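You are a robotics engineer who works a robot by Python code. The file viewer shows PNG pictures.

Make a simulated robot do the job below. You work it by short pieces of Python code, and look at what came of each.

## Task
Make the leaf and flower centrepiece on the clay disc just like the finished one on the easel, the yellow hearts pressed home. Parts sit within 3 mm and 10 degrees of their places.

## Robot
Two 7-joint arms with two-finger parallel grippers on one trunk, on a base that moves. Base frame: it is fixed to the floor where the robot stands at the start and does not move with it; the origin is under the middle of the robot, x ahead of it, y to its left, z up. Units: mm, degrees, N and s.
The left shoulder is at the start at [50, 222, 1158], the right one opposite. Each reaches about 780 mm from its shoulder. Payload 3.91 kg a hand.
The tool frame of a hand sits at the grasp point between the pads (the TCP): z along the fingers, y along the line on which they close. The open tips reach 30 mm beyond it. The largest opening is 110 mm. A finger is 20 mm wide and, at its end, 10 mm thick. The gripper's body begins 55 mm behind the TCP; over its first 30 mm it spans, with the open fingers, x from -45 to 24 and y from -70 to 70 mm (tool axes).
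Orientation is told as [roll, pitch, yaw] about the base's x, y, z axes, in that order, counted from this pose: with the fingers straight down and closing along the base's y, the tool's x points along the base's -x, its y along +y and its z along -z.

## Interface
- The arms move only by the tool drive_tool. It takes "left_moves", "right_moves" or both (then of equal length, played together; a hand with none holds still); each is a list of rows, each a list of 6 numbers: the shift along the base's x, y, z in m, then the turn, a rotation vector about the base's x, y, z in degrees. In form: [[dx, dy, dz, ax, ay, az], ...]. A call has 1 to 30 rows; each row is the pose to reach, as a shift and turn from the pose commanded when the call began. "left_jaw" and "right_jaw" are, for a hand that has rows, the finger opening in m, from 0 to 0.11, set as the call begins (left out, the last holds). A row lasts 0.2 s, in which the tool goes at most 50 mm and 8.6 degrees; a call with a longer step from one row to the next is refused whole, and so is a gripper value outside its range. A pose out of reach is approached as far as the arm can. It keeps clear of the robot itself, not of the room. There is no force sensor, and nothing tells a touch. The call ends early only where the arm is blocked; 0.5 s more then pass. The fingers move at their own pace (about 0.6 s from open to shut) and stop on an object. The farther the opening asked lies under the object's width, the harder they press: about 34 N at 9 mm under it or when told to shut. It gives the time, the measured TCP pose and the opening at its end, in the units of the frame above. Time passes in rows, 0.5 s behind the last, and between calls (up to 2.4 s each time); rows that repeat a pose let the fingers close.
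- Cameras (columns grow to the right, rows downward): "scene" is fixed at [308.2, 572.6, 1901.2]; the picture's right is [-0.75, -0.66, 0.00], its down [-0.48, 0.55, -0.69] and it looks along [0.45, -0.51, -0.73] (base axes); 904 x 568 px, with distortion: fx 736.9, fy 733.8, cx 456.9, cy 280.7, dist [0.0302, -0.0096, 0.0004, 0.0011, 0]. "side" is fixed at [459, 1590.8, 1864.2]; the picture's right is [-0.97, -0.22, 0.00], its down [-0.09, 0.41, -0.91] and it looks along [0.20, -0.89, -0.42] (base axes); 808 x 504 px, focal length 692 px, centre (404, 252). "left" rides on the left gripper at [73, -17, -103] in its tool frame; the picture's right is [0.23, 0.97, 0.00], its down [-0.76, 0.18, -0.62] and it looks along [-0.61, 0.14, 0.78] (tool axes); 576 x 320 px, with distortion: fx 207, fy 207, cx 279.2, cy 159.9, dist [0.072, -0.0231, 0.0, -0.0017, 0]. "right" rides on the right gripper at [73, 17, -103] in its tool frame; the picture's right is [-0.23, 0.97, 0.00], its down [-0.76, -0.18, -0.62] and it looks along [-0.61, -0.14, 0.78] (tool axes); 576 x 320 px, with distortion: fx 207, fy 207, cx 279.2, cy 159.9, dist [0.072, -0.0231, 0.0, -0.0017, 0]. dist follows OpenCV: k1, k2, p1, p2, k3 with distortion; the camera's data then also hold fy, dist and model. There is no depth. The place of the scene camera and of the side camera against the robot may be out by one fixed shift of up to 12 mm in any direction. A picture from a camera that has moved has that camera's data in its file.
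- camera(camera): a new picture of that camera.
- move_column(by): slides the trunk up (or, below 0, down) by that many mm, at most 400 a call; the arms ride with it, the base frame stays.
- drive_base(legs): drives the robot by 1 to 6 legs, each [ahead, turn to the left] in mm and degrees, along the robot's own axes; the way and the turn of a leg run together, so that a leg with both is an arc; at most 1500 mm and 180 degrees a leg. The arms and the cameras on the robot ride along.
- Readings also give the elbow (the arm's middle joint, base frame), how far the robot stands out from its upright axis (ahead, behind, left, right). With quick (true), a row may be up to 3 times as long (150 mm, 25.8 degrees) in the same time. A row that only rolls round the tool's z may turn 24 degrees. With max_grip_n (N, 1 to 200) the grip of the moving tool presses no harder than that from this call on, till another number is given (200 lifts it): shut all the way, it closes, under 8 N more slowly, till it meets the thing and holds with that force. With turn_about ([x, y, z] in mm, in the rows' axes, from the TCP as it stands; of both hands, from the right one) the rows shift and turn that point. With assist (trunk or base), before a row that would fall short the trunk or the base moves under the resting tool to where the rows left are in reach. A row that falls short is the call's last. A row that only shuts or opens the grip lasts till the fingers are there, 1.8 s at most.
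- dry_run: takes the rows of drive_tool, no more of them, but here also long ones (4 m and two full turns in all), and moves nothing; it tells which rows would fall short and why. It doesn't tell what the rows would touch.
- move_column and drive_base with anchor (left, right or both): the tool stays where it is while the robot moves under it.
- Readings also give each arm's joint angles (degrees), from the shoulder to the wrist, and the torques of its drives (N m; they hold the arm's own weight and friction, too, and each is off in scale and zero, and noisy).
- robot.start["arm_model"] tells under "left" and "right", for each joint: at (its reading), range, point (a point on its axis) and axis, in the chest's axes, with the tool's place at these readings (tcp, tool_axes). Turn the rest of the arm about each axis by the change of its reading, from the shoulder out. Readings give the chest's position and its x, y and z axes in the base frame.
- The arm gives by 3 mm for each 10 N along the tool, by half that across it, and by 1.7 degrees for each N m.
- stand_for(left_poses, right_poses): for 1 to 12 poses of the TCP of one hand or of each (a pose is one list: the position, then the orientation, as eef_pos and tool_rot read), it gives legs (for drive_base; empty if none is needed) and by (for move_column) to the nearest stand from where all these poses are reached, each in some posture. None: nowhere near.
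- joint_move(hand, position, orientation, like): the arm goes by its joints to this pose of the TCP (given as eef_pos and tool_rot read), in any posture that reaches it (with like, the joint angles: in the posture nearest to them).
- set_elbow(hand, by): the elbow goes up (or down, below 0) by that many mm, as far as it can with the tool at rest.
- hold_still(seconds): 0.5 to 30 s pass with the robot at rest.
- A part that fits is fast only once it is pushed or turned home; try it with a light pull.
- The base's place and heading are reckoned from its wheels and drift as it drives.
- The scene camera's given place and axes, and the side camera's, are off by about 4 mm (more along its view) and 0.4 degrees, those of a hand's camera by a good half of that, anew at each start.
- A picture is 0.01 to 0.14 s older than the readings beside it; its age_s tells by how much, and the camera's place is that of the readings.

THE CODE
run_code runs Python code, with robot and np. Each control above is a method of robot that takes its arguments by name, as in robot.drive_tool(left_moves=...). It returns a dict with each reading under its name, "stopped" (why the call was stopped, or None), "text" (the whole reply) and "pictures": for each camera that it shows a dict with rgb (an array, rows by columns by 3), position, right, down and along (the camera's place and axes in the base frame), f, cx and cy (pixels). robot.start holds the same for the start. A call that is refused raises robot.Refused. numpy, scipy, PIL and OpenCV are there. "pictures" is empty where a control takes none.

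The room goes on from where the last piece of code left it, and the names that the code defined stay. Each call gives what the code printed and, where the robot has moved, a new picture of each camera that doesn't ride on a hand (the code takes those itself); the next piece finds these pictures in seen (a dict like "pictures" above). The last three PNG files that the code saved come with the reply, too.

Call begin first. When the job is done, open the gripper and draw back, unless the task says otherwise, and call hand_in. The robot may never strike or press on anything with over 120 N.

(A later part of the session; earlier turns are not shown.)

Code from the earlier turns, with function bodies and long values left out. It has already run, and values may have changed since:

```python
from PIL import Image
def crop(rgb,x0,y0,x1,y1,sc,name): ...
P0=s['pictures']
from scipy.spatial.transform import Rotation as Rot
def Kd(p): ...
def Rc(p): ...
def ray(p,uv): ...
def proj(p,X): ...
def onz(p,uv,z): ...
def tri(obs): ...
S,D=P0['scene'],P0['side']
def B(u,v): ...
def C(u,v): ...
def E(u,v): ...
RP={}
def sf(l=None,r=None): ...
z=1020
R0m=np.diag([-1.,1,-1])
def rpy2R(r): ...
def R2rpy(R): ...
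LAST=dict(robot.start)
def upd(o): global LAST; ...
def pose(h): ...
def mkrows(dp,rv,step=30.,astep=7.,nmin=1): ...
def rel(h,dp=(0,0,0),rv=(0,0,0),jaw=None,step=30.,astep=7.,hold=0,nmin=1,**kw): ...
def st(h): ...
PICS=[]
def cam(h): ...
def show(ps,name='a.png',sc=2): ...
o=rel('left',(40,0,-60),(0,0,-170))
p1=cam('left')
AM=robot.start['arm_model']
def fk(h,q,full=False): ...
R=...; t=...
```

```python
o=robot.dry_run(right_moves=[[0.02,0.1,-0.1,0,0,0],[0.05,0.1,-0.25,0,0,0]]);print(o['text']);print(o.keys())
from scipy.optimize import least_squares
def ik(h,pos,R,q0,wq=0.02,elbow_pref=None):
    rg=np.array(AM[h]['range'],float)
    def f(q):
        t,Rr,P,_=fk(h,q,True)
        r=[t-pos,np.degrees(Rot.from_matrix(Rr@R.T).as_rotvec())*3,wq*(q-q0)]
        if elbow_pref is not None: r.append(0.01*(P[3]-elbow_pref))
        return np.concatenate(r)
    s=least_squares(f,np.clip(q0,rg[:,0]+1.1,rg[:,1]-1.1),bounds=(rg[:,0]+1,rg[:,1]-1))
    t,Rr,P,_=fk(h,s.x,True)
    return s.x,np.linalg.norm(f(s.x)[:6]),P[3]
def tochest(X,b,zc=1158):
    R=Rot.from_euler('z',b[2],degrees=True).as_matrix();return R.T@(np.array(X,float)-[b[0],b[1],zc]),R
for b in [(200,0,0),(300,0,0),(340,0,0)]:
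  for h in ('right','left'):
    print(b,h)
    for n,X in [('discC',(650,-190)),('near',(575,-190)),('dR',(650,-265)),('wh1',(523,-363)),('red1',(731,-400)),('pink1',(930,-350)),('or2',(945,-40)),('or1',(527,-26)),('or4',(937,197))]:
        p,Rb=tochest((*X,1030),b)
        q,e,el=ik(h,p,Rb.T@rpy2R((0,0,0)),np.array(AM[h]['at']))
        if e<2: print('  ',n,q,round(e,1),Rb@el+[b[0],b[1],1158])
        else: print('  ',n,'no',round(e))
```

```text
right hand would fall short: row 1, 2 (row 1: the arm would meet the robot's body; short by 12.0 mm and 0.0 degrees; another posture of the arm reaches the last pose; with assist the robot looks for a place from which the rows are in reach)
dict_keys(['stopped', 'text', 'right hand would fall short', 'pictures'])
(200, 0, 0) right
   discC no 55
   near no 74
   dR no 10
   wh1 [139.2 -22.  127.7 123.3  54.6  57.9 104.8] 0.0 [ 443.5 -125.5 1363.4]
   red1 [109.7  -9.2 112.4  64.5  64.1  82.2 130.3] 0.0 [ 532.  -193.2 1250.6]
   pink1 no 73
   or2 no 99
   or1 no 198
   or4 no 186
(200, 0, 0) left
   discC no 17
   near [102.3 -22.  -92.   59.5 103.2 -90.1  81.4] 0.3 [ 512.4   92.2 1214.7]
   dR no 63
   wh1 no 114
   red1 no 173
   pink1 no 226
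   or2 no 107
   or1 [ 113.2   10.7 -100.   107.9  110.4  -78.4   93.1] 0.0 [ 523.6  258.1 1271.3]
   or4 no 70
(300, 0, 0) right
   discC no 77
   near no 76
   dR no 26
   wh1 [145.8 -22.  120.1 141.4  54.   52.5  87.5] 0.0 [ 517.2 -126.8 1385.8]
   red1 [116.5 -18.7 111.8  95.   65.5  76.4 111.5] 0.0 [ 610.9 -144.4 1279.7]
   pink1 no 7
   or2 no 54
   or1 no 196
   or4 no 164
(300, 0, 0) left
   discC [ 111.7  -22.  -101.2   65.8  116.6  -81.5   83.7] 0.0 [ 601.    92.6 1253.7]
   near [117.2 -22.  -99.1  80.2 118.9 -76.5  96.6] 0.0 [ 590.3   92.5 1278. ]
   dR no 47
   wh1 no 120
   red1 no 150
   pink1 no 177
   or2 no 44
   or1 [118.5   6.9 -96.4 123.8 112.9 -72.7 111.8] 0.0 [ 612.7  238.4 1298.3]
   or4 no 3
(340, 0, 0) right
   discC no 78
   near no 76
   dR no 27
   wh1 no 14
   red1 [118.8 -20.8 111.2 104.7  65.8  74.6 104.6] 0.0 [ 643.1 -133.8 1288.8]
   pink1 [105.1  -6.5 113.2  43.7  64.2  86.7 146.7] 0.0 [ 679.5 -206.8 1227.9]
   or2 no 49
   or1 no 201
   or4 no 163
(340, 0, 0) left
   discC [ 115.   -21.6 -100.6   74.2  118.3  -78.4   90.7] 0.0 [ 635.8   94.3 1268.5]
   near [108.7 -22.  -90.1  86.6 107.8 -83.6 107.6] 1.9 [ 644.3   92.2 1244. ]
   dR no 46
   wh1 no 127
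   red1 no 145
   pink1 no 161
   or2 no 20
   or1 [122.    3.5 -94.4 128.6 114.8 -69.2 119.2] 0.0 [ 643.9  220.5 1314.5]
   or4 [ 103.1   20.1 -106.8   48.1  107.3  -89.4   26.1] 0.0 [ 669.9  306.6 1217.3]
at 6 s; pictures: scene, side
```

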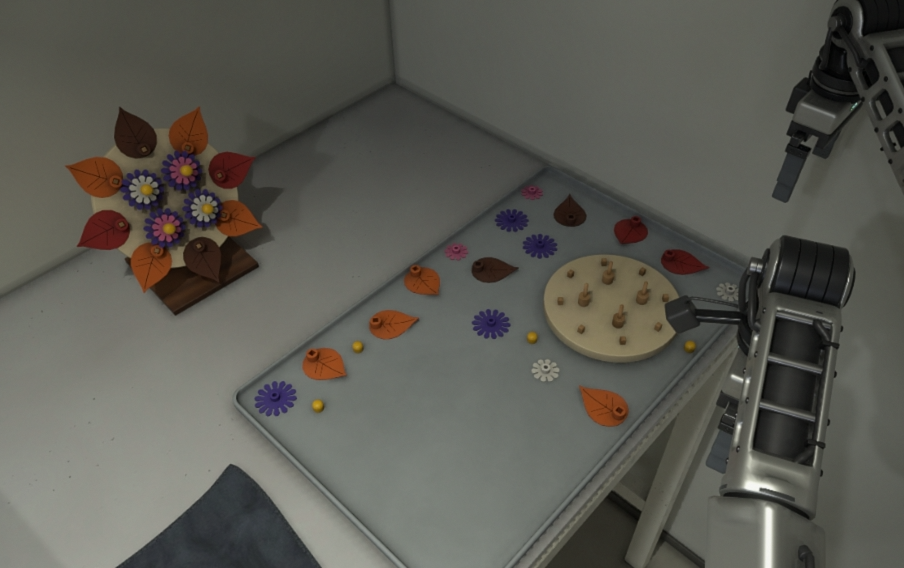

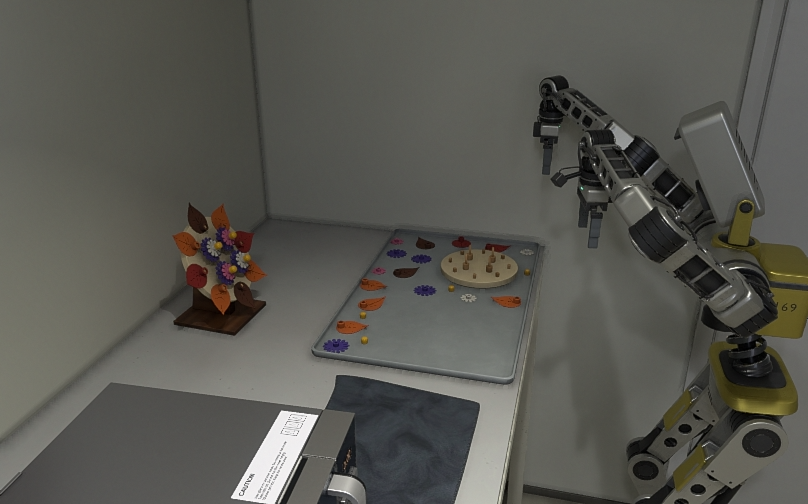

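```python
L1,L2=298.3,288.7
def swivel(h,W,sw):
    # W wrist in chest frame; returns q1,q2,q3,q4,q6,elbow for the swivel angles sw (0 = up, + = to the robot's left)
    sg=1 if h=='left' else -1
    Sh=np.array([50,222.2*sg,0.]);v=W-Sh;d=np.linalg.norm(v)
    if d>580 or d<215: return None
    n=v/d;a=(L1**2-L2**2+d*d)/(2*d);r=np.sqrt(L1**2-a*a)
    up=np.array([0,0,1.])-n[2]*n;up/=np.linalg.norm(up);lf=np.cross(up,n)
    s=np.radians(sw)[:,None]
    El=Sh+a*n+r*(np.cos(s)*up+np.sin(s)*lf)
    u=(El-Sh)/L1;f=(W-El)/L2
    q2=np.arcsin(sg*u[:,1]);q1=np.arctan2(u[:,0],-u[:,2])
    b0=np.c_[np.cos(q1),0*q1,np.sin(q1)];b=f-u*(u*f).sum(1)[:,None];b/=np.linalg.norm(b,axis=1)[:,None]
    q3=-sg*np.arctan2((np.cross(u,b0)*b).sum(1),(b0*b).sum(1))
    q4=np.arccos((u*f).sum(1));q6=np.arccos(-f[:,2])
    return np.degrees(np.c_[q1,q2,q3,q4,q6]),El
SW=np.arange(-180,180,5.)
def feas(h,X,b,zc,br,zs=(1020,1110)):
    oks=[]
    for z in zs:
        W,Rb=tochest((X[0],X[1],z+190),b,zc);r=swivel(h,W,SW)
        if r is None: return 0
        q,El=r;Ew=El@Rb.T+[b[0],b[1],zc]
        ok=(q[:,0]>-60)&(q[:,0]<165)&(q[:,1]>-18)&(abs(q[:,2])<142)&(q[:,4]<111)&(Ew[:,1]>-300)&(Ew[:,2]>1120)&(np.sign(q[:,2])==br)
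        oks.append(ok.sum())
    return min(oks)
PARTS={k:RP[k][:2] for k in ['or1','or2','or3','or4','br1','br2','red1','red2','pur1','pur2','pur3','pur4','pink1','pink2','wh1','wh2']}
PARTS.update(y1=(861,254),y2=(898,138),y3=(706,-57),y4=(512,-203))
DISC=[(650+75*np.cos(a),-190+75*np.sin(a)) for a in np.arange(4)*np.pi/2]
res=[]
for h,br in(('right',1),('right',-1),('left',-1),('left',1)):
  for zc in (1158,1235):
    for th in range(-60,61,15):
        Rb=Rot.from_euler('z',th,degrees=True).as_matrix()[:2,:2]
        body=np.array([[80,175],[80,-175],[105,0]])@Rb.T
        body2=np.array([[50,300],[50,-300],[260,130],[260,-130],[-290,150],[-290,-150]])@Rb.T
        for bx in range(100,360,40):
            if bx+body[:,0].max()>440: continue
            for by in range(-120,400,40):
                if by+body2[:,1].min()<-390: continue
                b=(bx,by,th)
                m=min(feas(h,X,b,zc,br) for X in DISC)
                if m<2: continue
                ok=[k for k,X in PARTS.items() if feas(h,X,b,zc,br,(1010,1070))>=2]
                res.append((len(ok),m,h,br,zc,b,[k for k in PARTS if k not in ok]))
for h,br in(('right',1),('right',-1),('left',-1),('left',1)):
    for r in sorted([r for r in res if r[2]==h and r[3]==br],key=lambda r:(-r[0],-r[1]))[:6]: print(r)
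```

```text
(17, np.int64(19), 'right', 1, 1235, (260, 200, 30), ['or1', 'pink1', 'y1'])
(17, np.int64(18), 'right', 1, 1235, (260, 240, 30), ['or1', 'pur1', 'pink1'])
(17, np.int64(18), 'right', 1, 1235, (220, 120, 45), ['or1', 'pur4', 'pink1'])
(17, np.int64(17), 'right', 1, 1235, (220, 160, 45), ['or1', 'pur1', 'pink1'])
(17, np.int64(17), 'right', 1, 1235, (220, 200, 45), ['or1', 'pur1', 'pink1'])
(17, np.int64(16), 'right', 1, 1158, (220, 160, 45), ['or1', 'pur1', 'pink1'])
(7, np.int64(11), 'right', -1, 1235, (220, 240, -15), ['or2', 'or3', 'or4', 'br1', 'br2', 'red1', 'pur1', 'pur2', 'pur4', 'pink1', 'pink2', 'y1', 'y2'])
(7, np.int64(9), 'right', -1, 1235, (260, 240, -15), ['or2', 'or3', 'or4', 'br1', 'br2', 'red1', 'pur1', 'pur2', 'pur4', 'pink1', 'pink2', 'y1', 'y2'])
(7, np.int64(9), 'right', -1, 1235, (260, 280, -15), ['or2', 'or3', 'or4', 'br1', 'br2', 'red1', 'pur1', 'pur2', 'pur4', 'pink1', 'pink2', 'y1', 'y2'])
(7, np.int64(8), 'right', -1, 1158, (260, 240, -15), ['or2', 'or3', 'or4', 'br1', 'br2', 'red1', 'pur1', 'pur2', 'pur4', 'pink1', 'pink2', 'y1', 'y2'])
(7, np.int64(7), 'right', -1, 1235, (300, 240, -15), ['or2', 'or3', 'or4', 'br1', 'br2', 'red1', 'pur1', 'pur2', 'pur4', 'pink1', 'pink2', 'y1', 'y2'])
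(7, np.int64(7), 'right', -1, 1235, (300, 280, -15), ['or2', 'or3', 'or4', 'br1', 'br2', 'red1', 'pur1', 'pur2', 'pur4', 'pink1', 'pink2', 'y1', 'y2'])
(15, np.int64(14), 'left', -1, 1235, (260, -40, -30), ['or1', 'br1', 'red1', 'pur1', 'pink1'])
(15, np.int64(13), 'left', -1, 1235, (260, -80, -30), ['or1', 'br1', 'red1', 'pur1', 'pink1'])
(15, np.int64(11), 'left', -1, 1158, (260, -80, -30), ['or1', 'br1', 'red1', 'pur1', 'pink1'])
(15, np.int64(9), 'left', -1, 1235, (220, -40, -45), ['or1', 'br1', 'pur1', 'pink1', 'y1'])
(15, np.int64(8), 'left', -1, 1235, (220, -80, -45), ['or1', 'pur1', 'pink1', 'wh2', 'y1'])
(15, np.int64(6), 'left', -1, 1158, (220, -80, -45), ['or1', 'pur1', 'pink1', 'wh2', 'y1'])
(7, np.int64(3), 'left', 1, 1158, (100, -80, -60), ['or1', 'or2', 'or3', 'or4', 'br1', 'pur1', 'pur4', 'pink1', 'pink2', 'wh1', 'y1', 'y2', 'y4'])
(7, np.int64(3), 'left', 1, 1235, (100, -80, -60), ['or1', 'or2', 'or3', 'or4', 'br1', 'pur1', 'pur4', 'pink1', 'pink2', 'wh1', 'y1', 'y2', 'y4'])
at 6 s; pictures: none, as the robot has not moved
```

```python
o=robot.dry_run(left_moves=[[-0.03,0.2,-0.03,0,0,100]]);print(o['text'])
o=rel('left',(-30,200,-30),(0,0,100));st('left')
o=upd(robot.move_column(by=70));print(o['text'])
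```

```text
every row is in reach
left [343.0, 272.3, 1224.6] [0.4, -0.2, -69.7] w 110.0 q [149.6, 56.0, -113.7, 103.8, 127.4, -108.6, -22.5] el [149.6, 460.0, 1309.4] t 8.9
time: 10.3
left_eef_pos: [345.2, 271.3, 1295.8]
left_tool_rot: [0.2, -0.1, -70.0]
left_grip_width: 110.0
left_joint angles: [149.8, 55.7, -114.1, 103.6, 127.5, -108.5, -22.8]
left_joint torques: [4.97, -6.33, 4.48, -4.47, 0.1, -0.21, -0.05]
left_elbow: [149.8, 460.4, 1382.7]
right_eef_pos: [485.4, -300.8, 1367.1]
right_tool_rot: [0.0, 0.0, 0.1]
right_grip_width: 110.0
right_joint angles: [133.6, -14.3, 106.2, 47.5, 55.1, 115.0, 145.0]
right_joint torques: [12.67, 0.72, -3.24, -1.98, 0.07, 0.16, -0.15]
right_elbow: [267.0, -169.2, 1424.5]
trunk travel left (down, up): [-470.0, 12.0]
robot x, y, heading: [1.6, 2.3, -0.0]
stands out: [534.0, 293.0, 528.0, 371.0]
chest position: [-0.4, 0.2, 1228.3]
chest axes: [[1.0, 0.0, -0.0003], [0.0, 1.0, -0.0001], [0.0003, 0.0001, 1.0]]
at 10 s; pictures: scene, side
```

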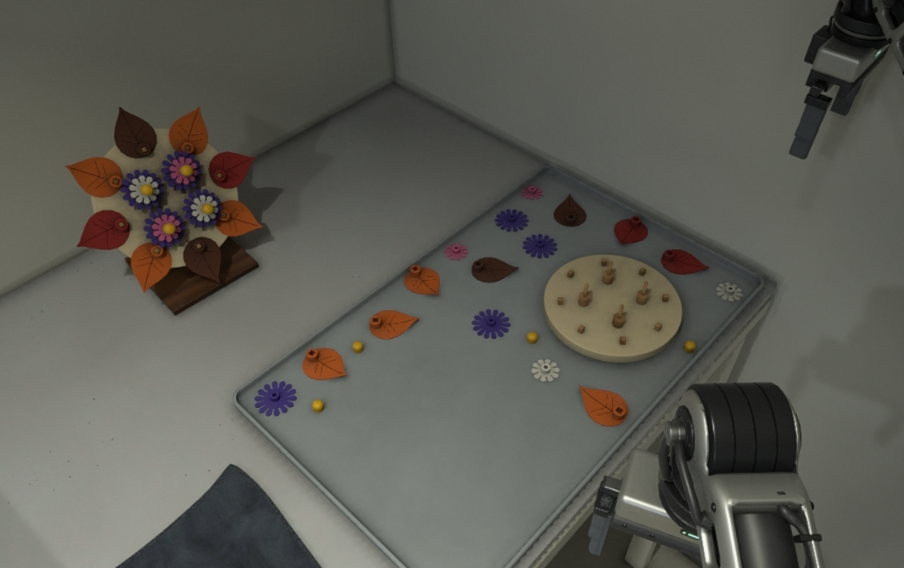

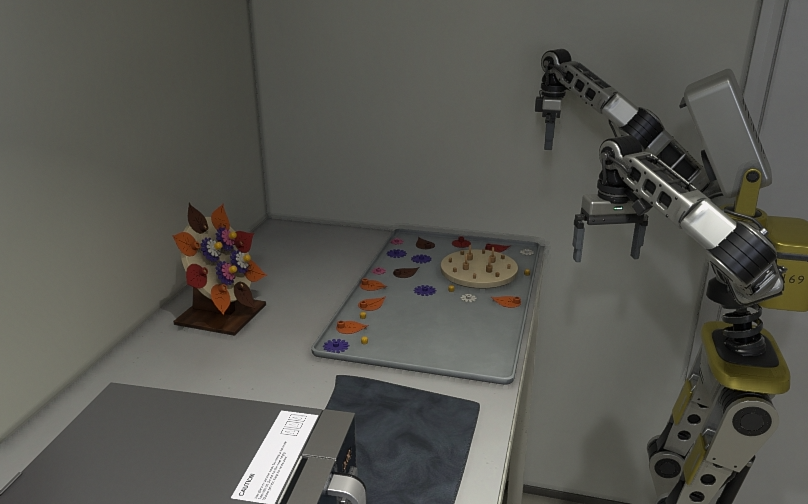

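```python
o=upd(robot.drive_base(legs=[[0,40],[300,0]]));print(o['text'])
p=cam('right');show(p)
```

```text
time: 14.6
left_eef_pos: [319.3, 619.4, 1295.9]
left_tool_rot: [-0.2, -0.1, -30.0]
left_grip_width: 110.0
left_joint angles: [149.6, 55.7, -114.0, 103.3, 127.7, -108.8, -22.9]
left_joint torques: [4.72, -5.88, 3.86, -4.33, 0.01, -0.09, -0.06]
left_elbow: [50.3, 638.0, 1384.1]
right_eef_pos: [794.7, 270.4, 1368.3]
right_tool_rot: [0.0, -0.1, 39.8]
right_grip_width: 110.0
right_joint angles: [133.6, -14.1, 106.1, 47.3, 55.1, 115.1, 145.0]
right_joint torques: [11.9, -0.11, -3.46, -1.53, 0.07, 0.1, -0.15]
right_elbow: [542.9, 230.1, 1425.0]
trunk travel left (down, up): [-470.0, 13.0]
robot x, y, heading: [230.1, 192.6, 40.0]
stands out: [534.0, 293.0, 528.0, 371.0]
chest position: [229.8, 190.2, 1226.8]
chest axes: [[0.7671, 0.6415, -0.0004], [-0.6415, 0.7671, 0.0], [0.0003, 0.0003, 1.0]]
at 15 s; pictures: scene, side, a.png
```

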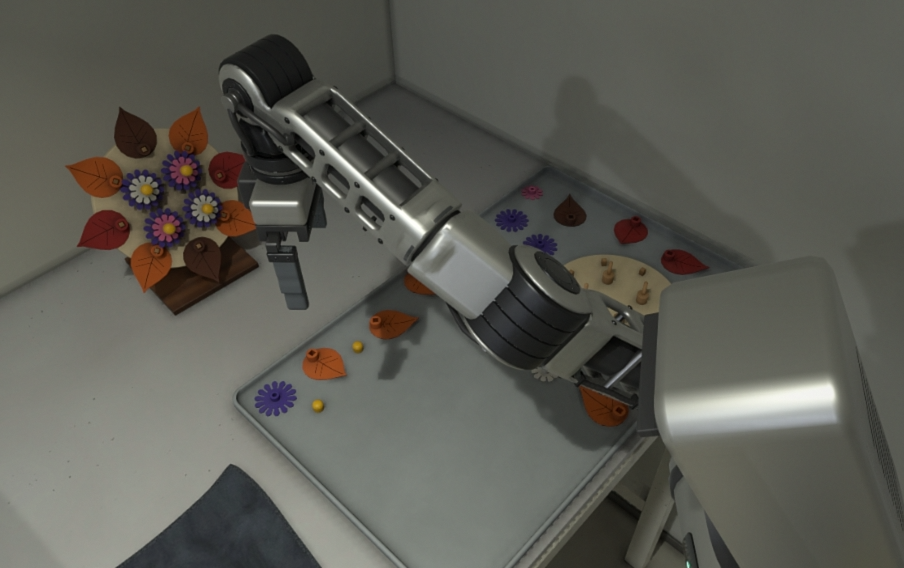

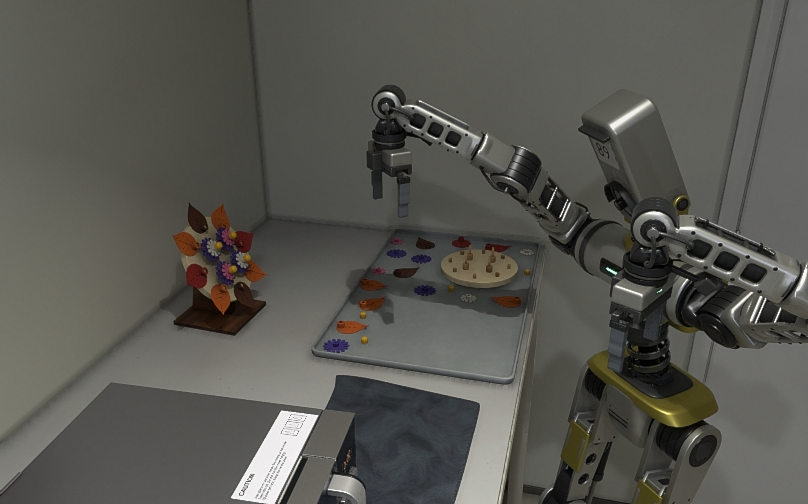

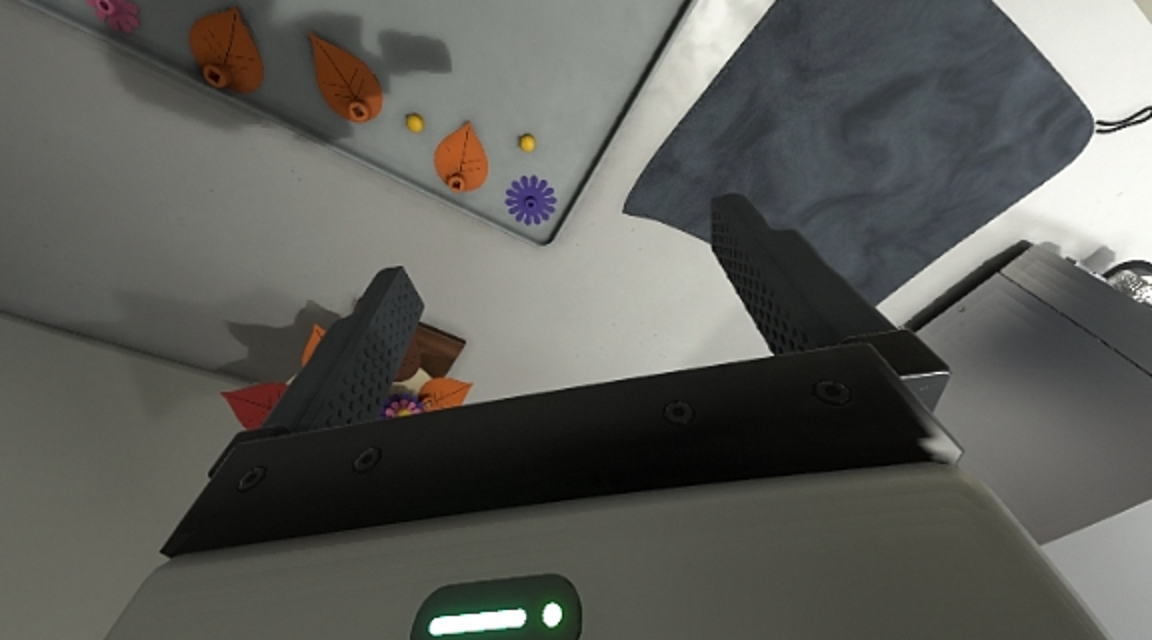

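```python
def A_(u,v): return (50+u/4,90+v/4)
def F_(u,v): return (160+u/6,190+v/6)
tips=[((279,66),(177,72)),((598,66),(381,80)),((823,270),(566,259)),((851,548),(646,512)),((678,772),(570,706)),((378,812),(381,750)),((61,303),(74,271))]
T=np.array([tri([(S,A_(*a)),(D,F_(*b))])[0] for a,b in tips]);print(T)
c=T.mean(0);u,s_,vt=np.linalg.svd(T-c);n=vt[2]*np.sign(vt[2][2]);print(c,np.round(n*100),s_)
H=np.array([tri([(S,A_(*a)),(D,F_(*b))])[0] for a,b in [((546,322),(437,270)),((629,475),(521,406)),((477,554),(436,476)),((387,397),(350,333))]]);print(H,H.mean(0))
EC=H.mean(0)-n*30;EN=n
print(np.linalg.norm(H-H.mean(0),axis=1),np.linalg.norm(T-(H.mean(0)-n*((H.mean(0)-c)@n)),axis=1),(H.mean(0)-c)@n)
```

```text
[[1302.7  198.3 1284.4]
 [1272.3   92.1 1245.2]
 [1216.1   50.  1150.8]
 [1166.8   97.3 1056. ]
 [1153.9  207.8 1018.8]
 [1184.6  313.1 1055.1]
 [1290.8  307.1 1244.7]]
[1226.8  180.8 1150.7] [-87.   7.  49.] [305.8 258.5   1.3]
[[1213.2  172.4 1196.9]
 [1180.8  174.8 1140.2]
 [1187.8  239.3 1138.3]
 [1219.1  237.5 1196.8]] [1200.2  206.  1168.1]
[46.2 46.1 46.4 46.6] [151.8 151.7 154.1 156.  152.9 152.8 152.2] 33.40341502054285
at 15 s; pictures: none, as the robot has not moved
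```

```python
def delta(h,pos,R):
    t,Rn=pose(h)
    return np.array(pos,float)-t,np.degrees(Rot.from_matrix(R@Rn.T).as_rotvec())
def dry(h,dp,rv):
    n=min(30,max(2,int(np.linalg.norm(dp)/30),int(np.linalg.norm(rv)/8)))
    rows=[[float(x) for x in np.r_[np.array(dp)*i/n/1000,np.array(rv)*i/n]] for i in range(1,n+1)]
    return robot.dry_run(**{h+'_moves':rows})['text']
def goto(h,pos,rpy,check=True,**kw):
    dp,rv=delta(h,pos,rpy2R(rpy))
    if check:
        t=dry(h,dp,rv)
        if 'every row is in reach' not in t: raise RuntimeError(t)
    return rel(h,dp,rv,**kw)
goto('right',(1020,206,1290),(0,-50,0));st('right')
p=cam('right');show(p)
```

```text
right [1020.7, 204.7, 1290.3] [0.3, -49.9, 0.1] w 110.0 q [117.0, -9.7, 98.9, 62.0, 77.1, 50.3, 164.0] el [594.3, 247.3, 1360.5] t 17.0
at 17 s; pictures: scene, side, a.png
```

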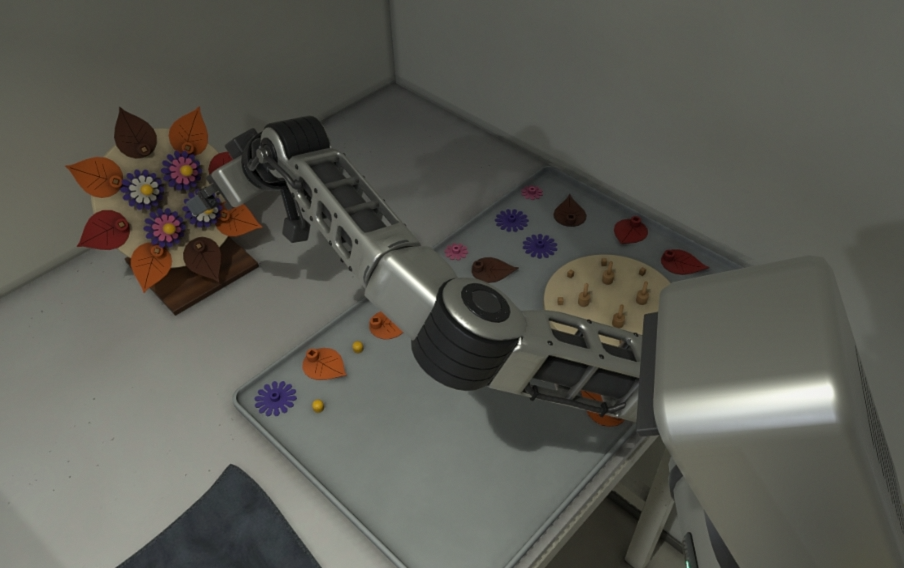

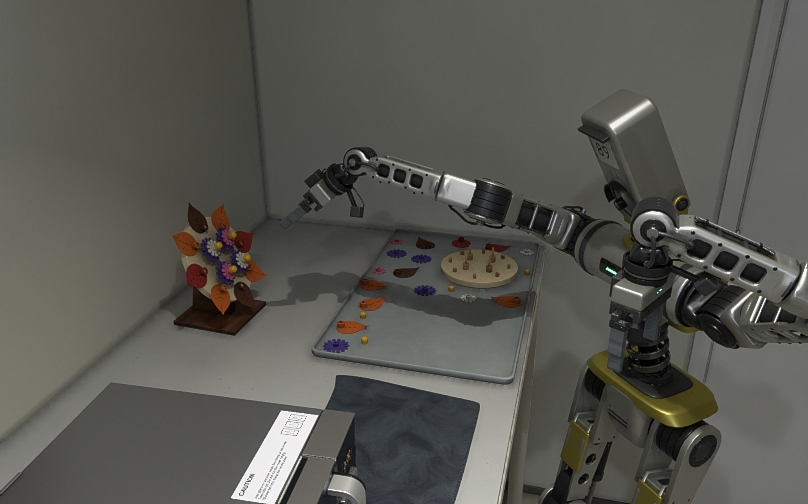

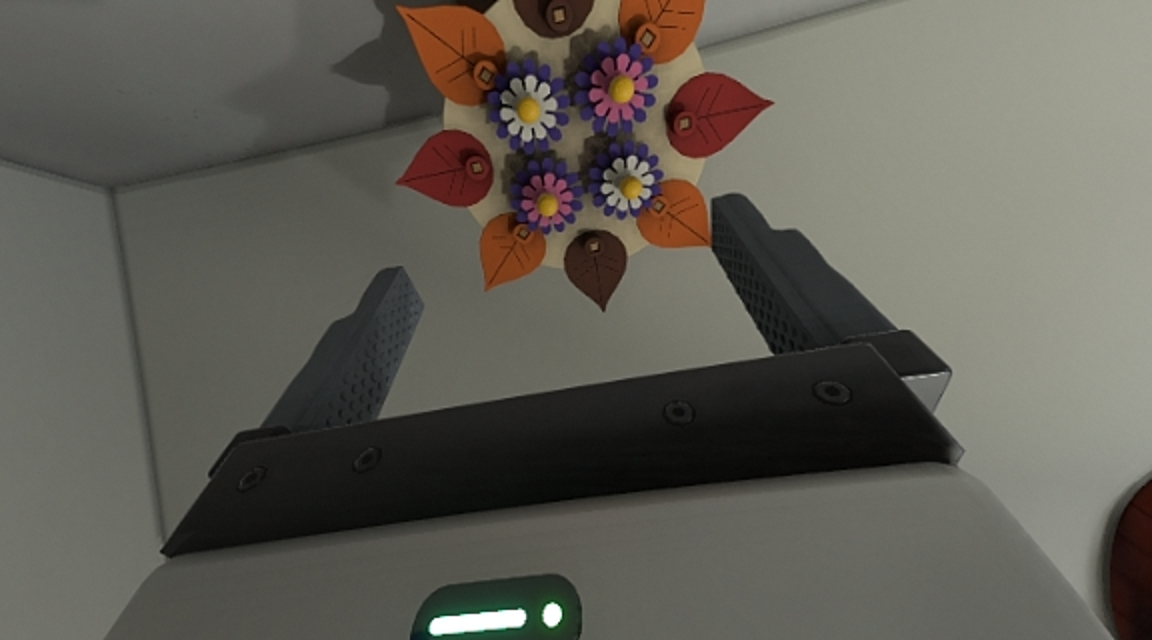

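```python
pe0=p
goto('right',(1085,215,1240),(0,-45,0));st('right')
pe1=cam('right')
goto('right',(1085,140,1240),(0,-45,-0));st('right')
pe2=cam('right')
crop(pe1['rgb'],160,0,420,190,4.5,'a.png');crop(pe2['rgb'],220,0,480,190,4.5,'b.png')
```

```text
Traceback (most recent call last):
  File "code13", line 3, in <module>
    goto('right',(1085,215,1240),(0,-45,0));st('right')
    ~~~~^^^^^^^^^^^^^^^^^^^^^^^^^^^^^^^^^^^
  File "code12", line 13, in goto
    if 'every row is in reach' not in t: raise RuntimeError(t)
                                         ^^^^^^^^^^^^^^^^^^^^^
RuntimeError: right hand would fall short: row 2 (row 2: joint 7 at its end (1 is at the shoulder); short by 36.0 mm and 2.0 degrees; another posture of the arm reaches the last pose; with assist the robot looks for a place from which the rows are in reach)
at 17 s; pictures: scene, side
```

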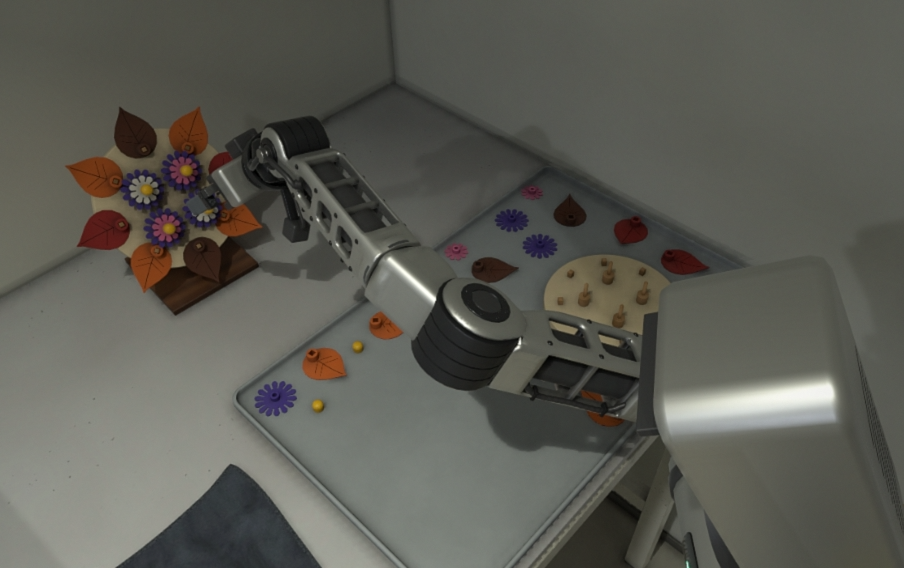

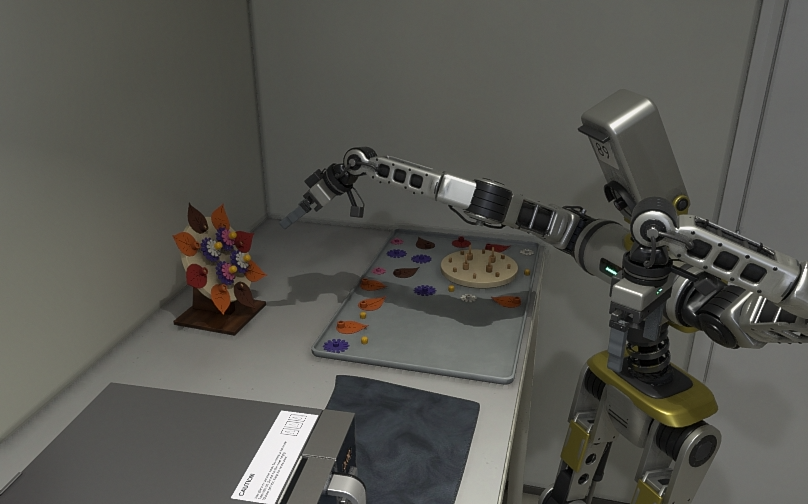

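```python
def rolled(rpy,a): return R2rpy(rpy2R(rpy)@Rot.from_euler('z',a,degrees=True).as_matrix())
goto('right',(1080,205,1235),rolled((0,-47,0),-25));st('right')
pe1=cam('right')
goto('right',(1080,120,1235),rolled((0,-47,0),-25));st('right')
pe2=cam('right')
crop(pe1['rgb'],160,0,420,190,4.5,'a.png');crop(pe2['rgb'],220,0,480,190,4.5,'b.png')
```

```text
right [1080.2, 205.5, 1235.4] [-24.9, -41.5, 34.6] w 110.0 q [107.8, 5.0, 98.3, 36.7, 72.7, 51.2, 152.9] el [656.0, 194.1, 1315.4] t 18.3
right [1080.4, 120.1, 1234.4] [-24.2, -41.6, 34.1] w 110.0 q [112.4, 8.5, 102.2, 47.7, 77.6, 48.8, 135.6] el [657.5, 177.2, 1332.7] t 19.4
at 19 s; pictures: scene, side, a.png, b.png
```

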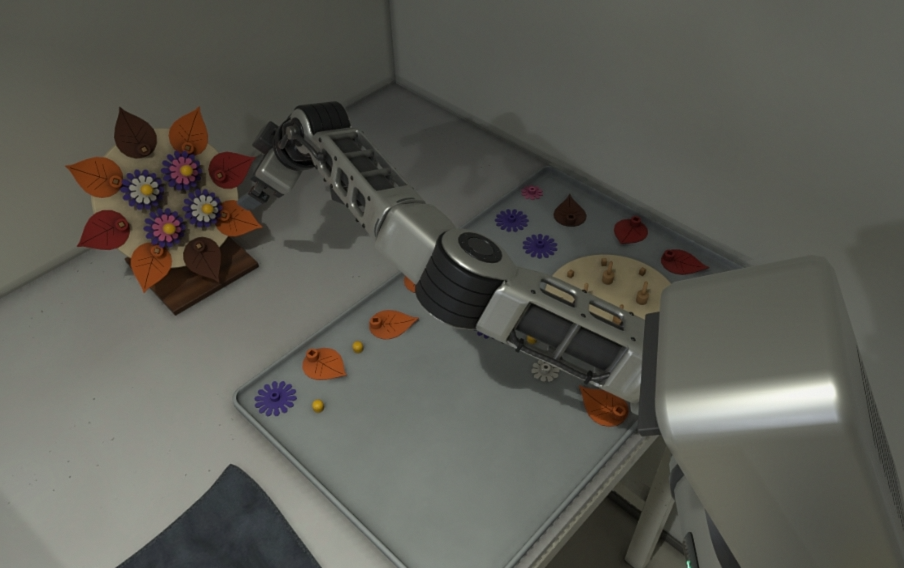

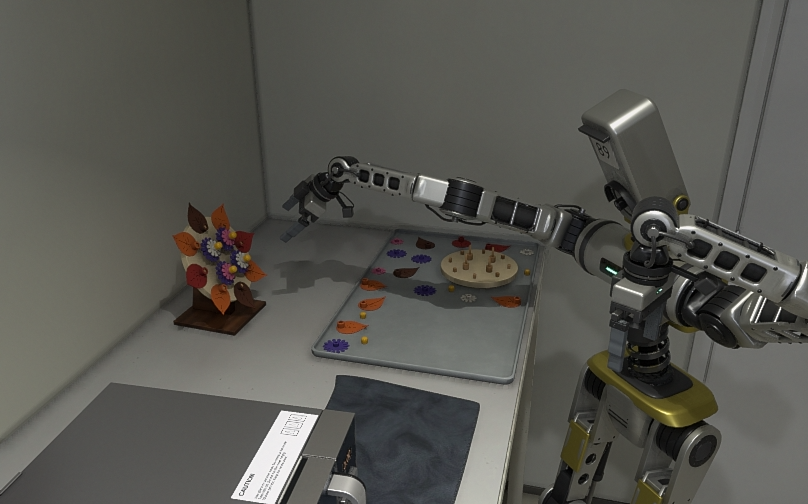

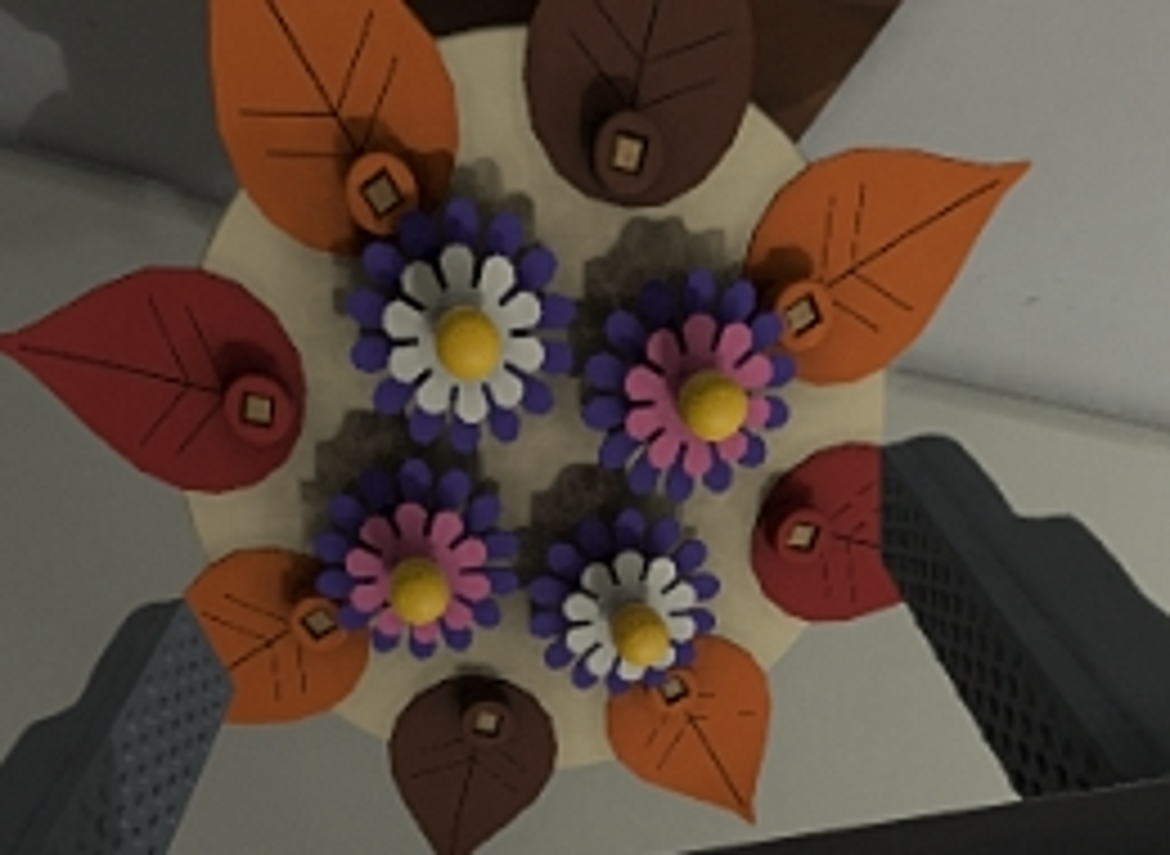

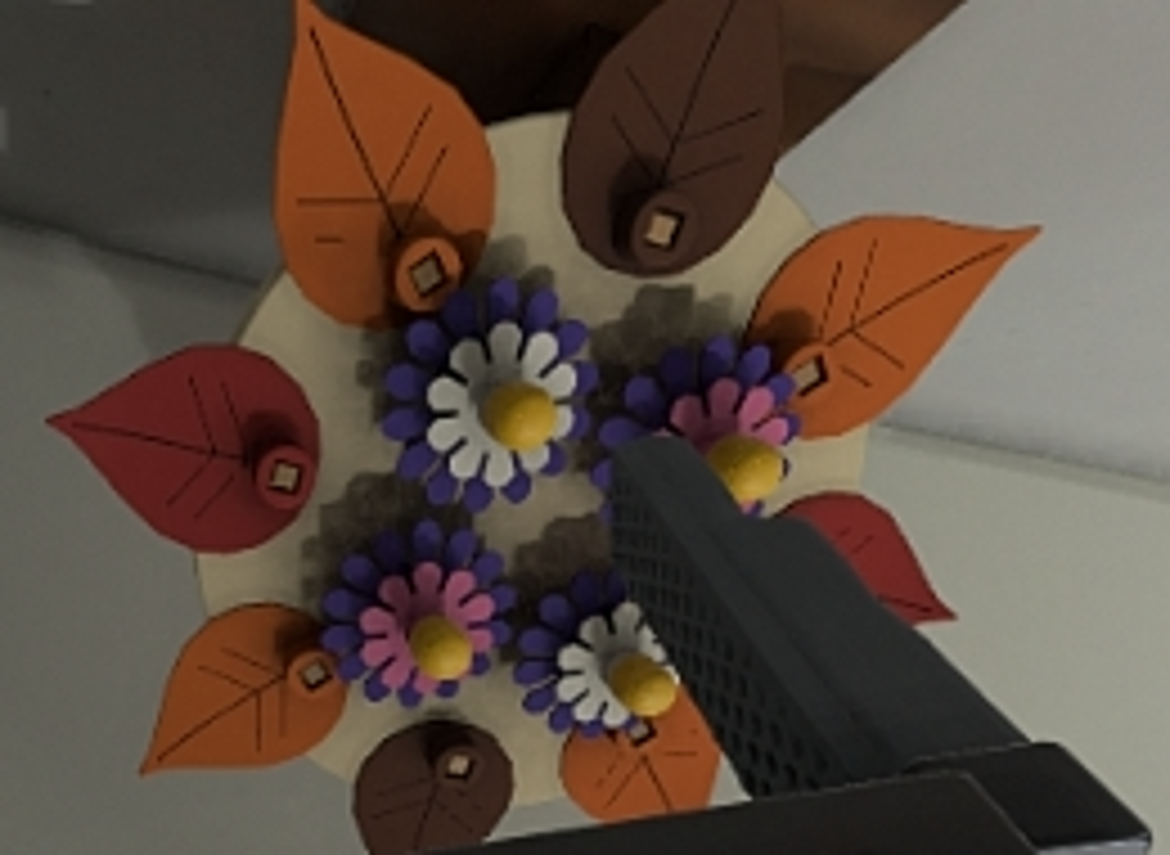

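```python
goto('right',(850,60,1230),(0,0,60));st('right')
goto('right',(655,-190,1150),(0,0,105));st('right')
p=cam('right');show(p)
```

```text
right [848.7, 61.9, 1229.2] [-0.1, 0.1, 60.1] w 110.0 q [129.0, -2.6, 102.9, 78.9, 49.7, 88.7, 88.5] el [595.3, 197.1, 1414.5] t 21.7
right [656.3, -190.5, 1149.7] [0.0, 0.0, 105.1] w 110.0 q [154.3, 17.2, 86.1, 111.4, 32.2, 57.7, 2.1] el [570.3, 48.0, 1478.4] t 24.4
at 24 s; pictures: scene, side, a.png
```

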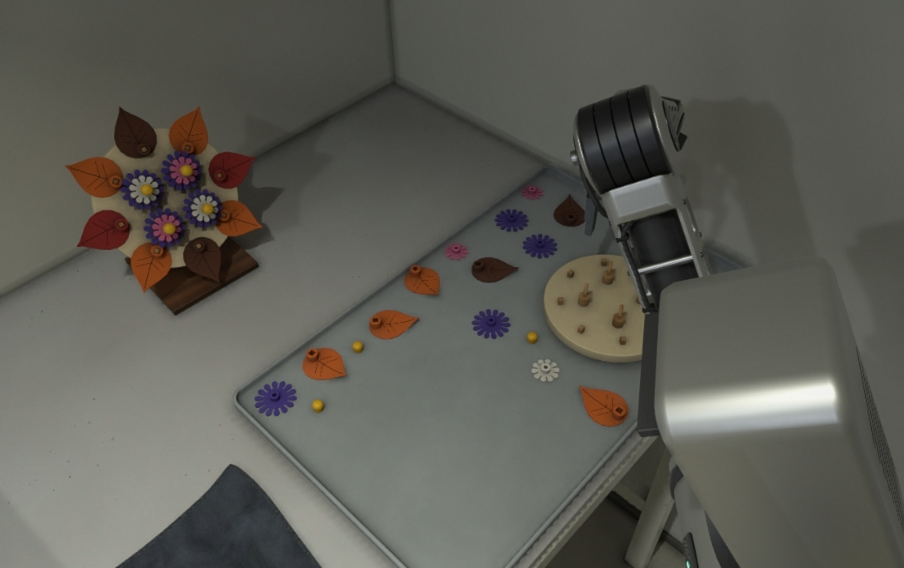

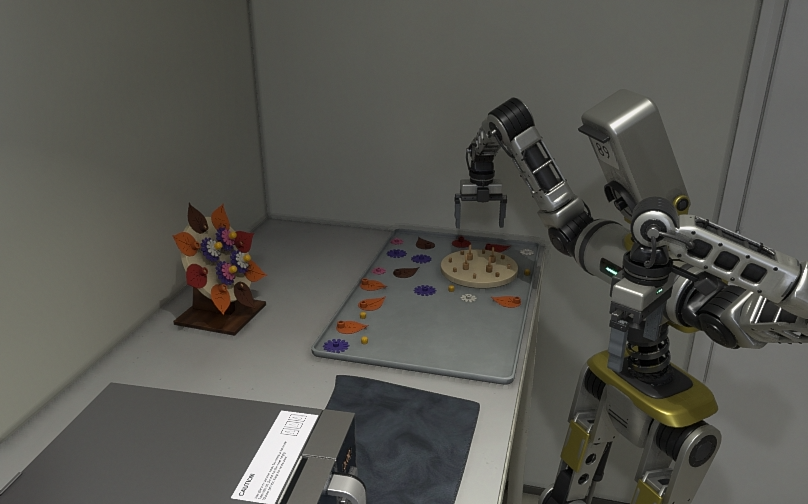

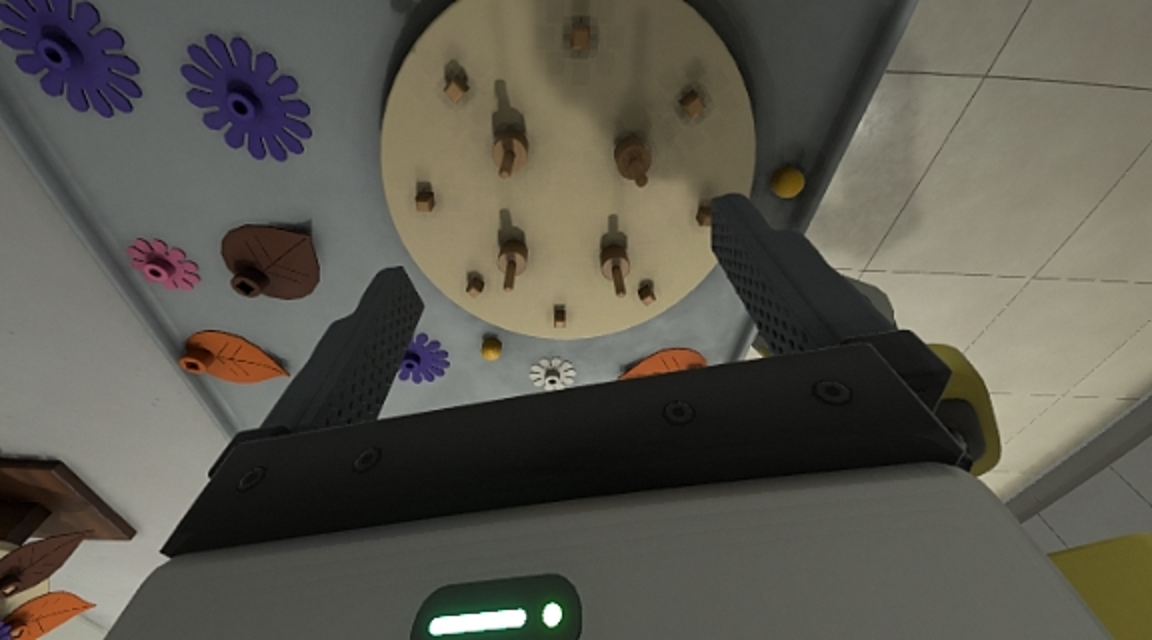

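```python
def wrap(a): return (a+180)%360-180
def j7pred(pos,yaw):
    # rough joint 7 for a vertical tool at pos, yaw (unwrapped choice made by caller)
    ch=np.array(LAST['chest position']);Rb=np.array(LAST['chest axes']).T
    q0=np.array(LAST['right_joint angles'])
    y0=LAST['right_tool_rot'][2]
    t0=np.array(LAST['right_eef_pos']);Sh=ch+Rb@np.array([50,-222.2,0])
    def fd(t):
        v=np.array(t[:2])-Sh[:2];d=min(np.linalg.norm(v),585)
        return np.degrees(np.arctan2(v[1],v[0]))-0.55*np.degrees(np.arccos(d/587))
    return q0[6]+fd(pos)-fd(t0)-wrap(yaw-y0)
def gov(pos,yaw,tilt=(0,0),check=True,**kw):
    h='right';t,Rn=pose(h);y0=LAST['right_tool_rot'][2]
    j=j7pred(pos,yaw);d=wrap(yaw-y0)
    if j>180: d+=360
    elif j<-180: d-=360
    Rt=Rot.from_rotvec(np.radians([tilt[0],tilt[1],0])).as_matrix()@rpy2R((0,0,yaw))
    pos=np.array(pos,float)
    if abs(d)>120:
        dp=(pos-t)*0.5;rv=np.array([0,0,d/2])
        if check:
            tx=dry(h,pos-t,np.array([0,0,d]))
            if 'every row is in reach' not in tx: raise RuntimeError(tx)
        rel(h,dp,rv,**kw)
        t,Rn=pose(h)
        if abs(d)>340: 
            rel(h,(pos-t)*0.5,np.array([0,0,d/4]),**kw)
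    dp,rv=delta(h,pos,Rt)
    if check and (np.linalg.norm(dp)>15 or np.linalg.norm(rv)>5):
        tx=dry(h,dp,rv)
        if 'every row is in reach' not in tx: raise RuntimeError(tx)
    return rel(h,dp,rv,**kw)
CAL=[p]
for pos,yaw in [((650,-190,1150),60),((645,-195,1130),15),((650,-190,1150),-30),((650,-190,1115),45),((650,-170,1115),105),((650,-190,1150),150),((660,-185,1130),195),((650,-190,1150),240),((650,-190,1200),180)]:
    gov(pos,yaw);st('right');CAL.append(cam('right'))
def sheet(ps,name,cols=2,sc=1.3,box=(0,0,576,230)):
    ims=[q['rgb'][box[1]:box[3],box[0]:box[2]] for q in ps]
    while len(ims)%cols: ims.append(np.zeros_like(ims[0]))
    im=np.vstack([np.hstack(ims[i:i+cols]) for i in range(0,len(ims),cols)])
    Image.fromarray(im).resize((int(im.shape[1]*sc),int(im.shape[0]*sc)),Image.BICUBIC).save(name)
sheet(CAL,'a.png')
for q in CAL:
    print(q['R'].T@(q['position']-q['tcp']), q['position']-(q['tcp']+q['R']@np.array([73,17,-103])), np.degrees(Rot.from_matrix(q['R'].T@Rc(q)@(CAL[0]['R'].T@Rc(CAL[0])).T).as_rotvec()).round(2),q['age_s'])
```

```text
right [649.5, -189.4, 1151.2] [0.1, -0.1, 59.6] w 110.0 q [142.2, 18.1, 80.5, 112.3, 45.1, 65.7, 35.8] el [608.7, 72.8, 1447.6] t 26.2
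right [644.7, -197.5, 1130.8] [-0.1, -0.1, 15.0] w 110.0 q [131.8, 22.4, 79.2, 113.8, 56.4, 69.6, 71.2] el [646.2, 80.7, 1407.6] t 27.9
right [650.2, -189.1, 1148.1] [-0.1, 0.2, -30.0] w 110.0 q [122.6, 22.0, 74.7, 112.5, 61.2, 80.5, 113.7] el [665.1, 98.1, 1379.8] t 29.7
right [651.0, -188.5, 1116.2] [0.2, 0.0, 45.4] w 110.0 q [136.9, 21.5, 83.8, 114.7, 52.6, 62.8, 45.3] el [632.7, 72.0, 1427.4] t 32.3
right [647.6, -170.1, 1114.9] [0.0, -0.2, 105.0] w 110.0 q [151.6, 17.2, 89.4, 118.1, 37.8, 51.7, -1.4] el [581.9, 50.5, 1469.2] t 34.5
right [652.7, -191.0, 1149.5] [0.0, 0.0, 149.9] w 110.0 q [152.9, 17.0, 85.1, 112.0, 34.0, 58.5, -45.0] el [574.7, 51.3, 1481.1] t 36.3
right [660.4, -185.1, 1131.0] [0.0, -0.1, -164.7] w 110.0 q [154.6, 18.2, 89.1, 113.1, 32.2, 53.9, -86.7] el [570.8, 41.3, 1475.5] t 38.2
right [648.6, -189.6, 1150.3] [0.0, 0.1, -119.9] w 110.0 q [154.2, 16.5, 85.2, 112.9, 32.7, 57.6, -134.3] el [570.3, 51.7, 1479.7] t 40.0
right [650.8, -191.1, 1199.6] [0.2, 0.2, 179.5] w 110.0 q [140.0, 15.5, 74.0, 108.0, 44.3, 75.5, -84.2] el [611.7, 90.0, 1444.6] t 42.2
[  73.3   19.3 -102.5] [-2.1 -0.9 -0.5] [0. 0. 0.] 0.044
[  74.1   17.  -103.1] [-0.6 -1.   0.1] [-0.   0.1  0.1] 0.045
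[  72.3   17.7 -100.9] [ 0.5  0.8 -2.1] [-0.1  0.   0. ] 0.029
[  73.3   16.7 -104.7] [-0.4 -0.1  1.7] [-0.1  0.1 -0. ] 0.03
[  74.3   19.  -101.7] [-2.3  0.5 -1.3] [-0.1  0.  -0. ] 0.031
[  72.8   18.2 -104.4] [-1.2 -0.1  1.4] [0.  0.1 0. ] 0.032
[  72.2   17.7 -101.5] [-1.  -0.2 -1.5] [ 0.1  0.1 -0.2] 0.05
[  71.1   15.4 -102.2] [-2.3  1.  -0.8] [0.1 0.1 0.1] 0.034
[  72.7   16.3 -102.7] [-0.7  0.  -0.3] [0.1 0.1 0.1] 0.035
[  72.3   17.1 -103.3] [-0.7 -0.1  0.3] [-0.   0.  -0.1] 0.052
at 42 s; pictures: scene, side, a.png
```

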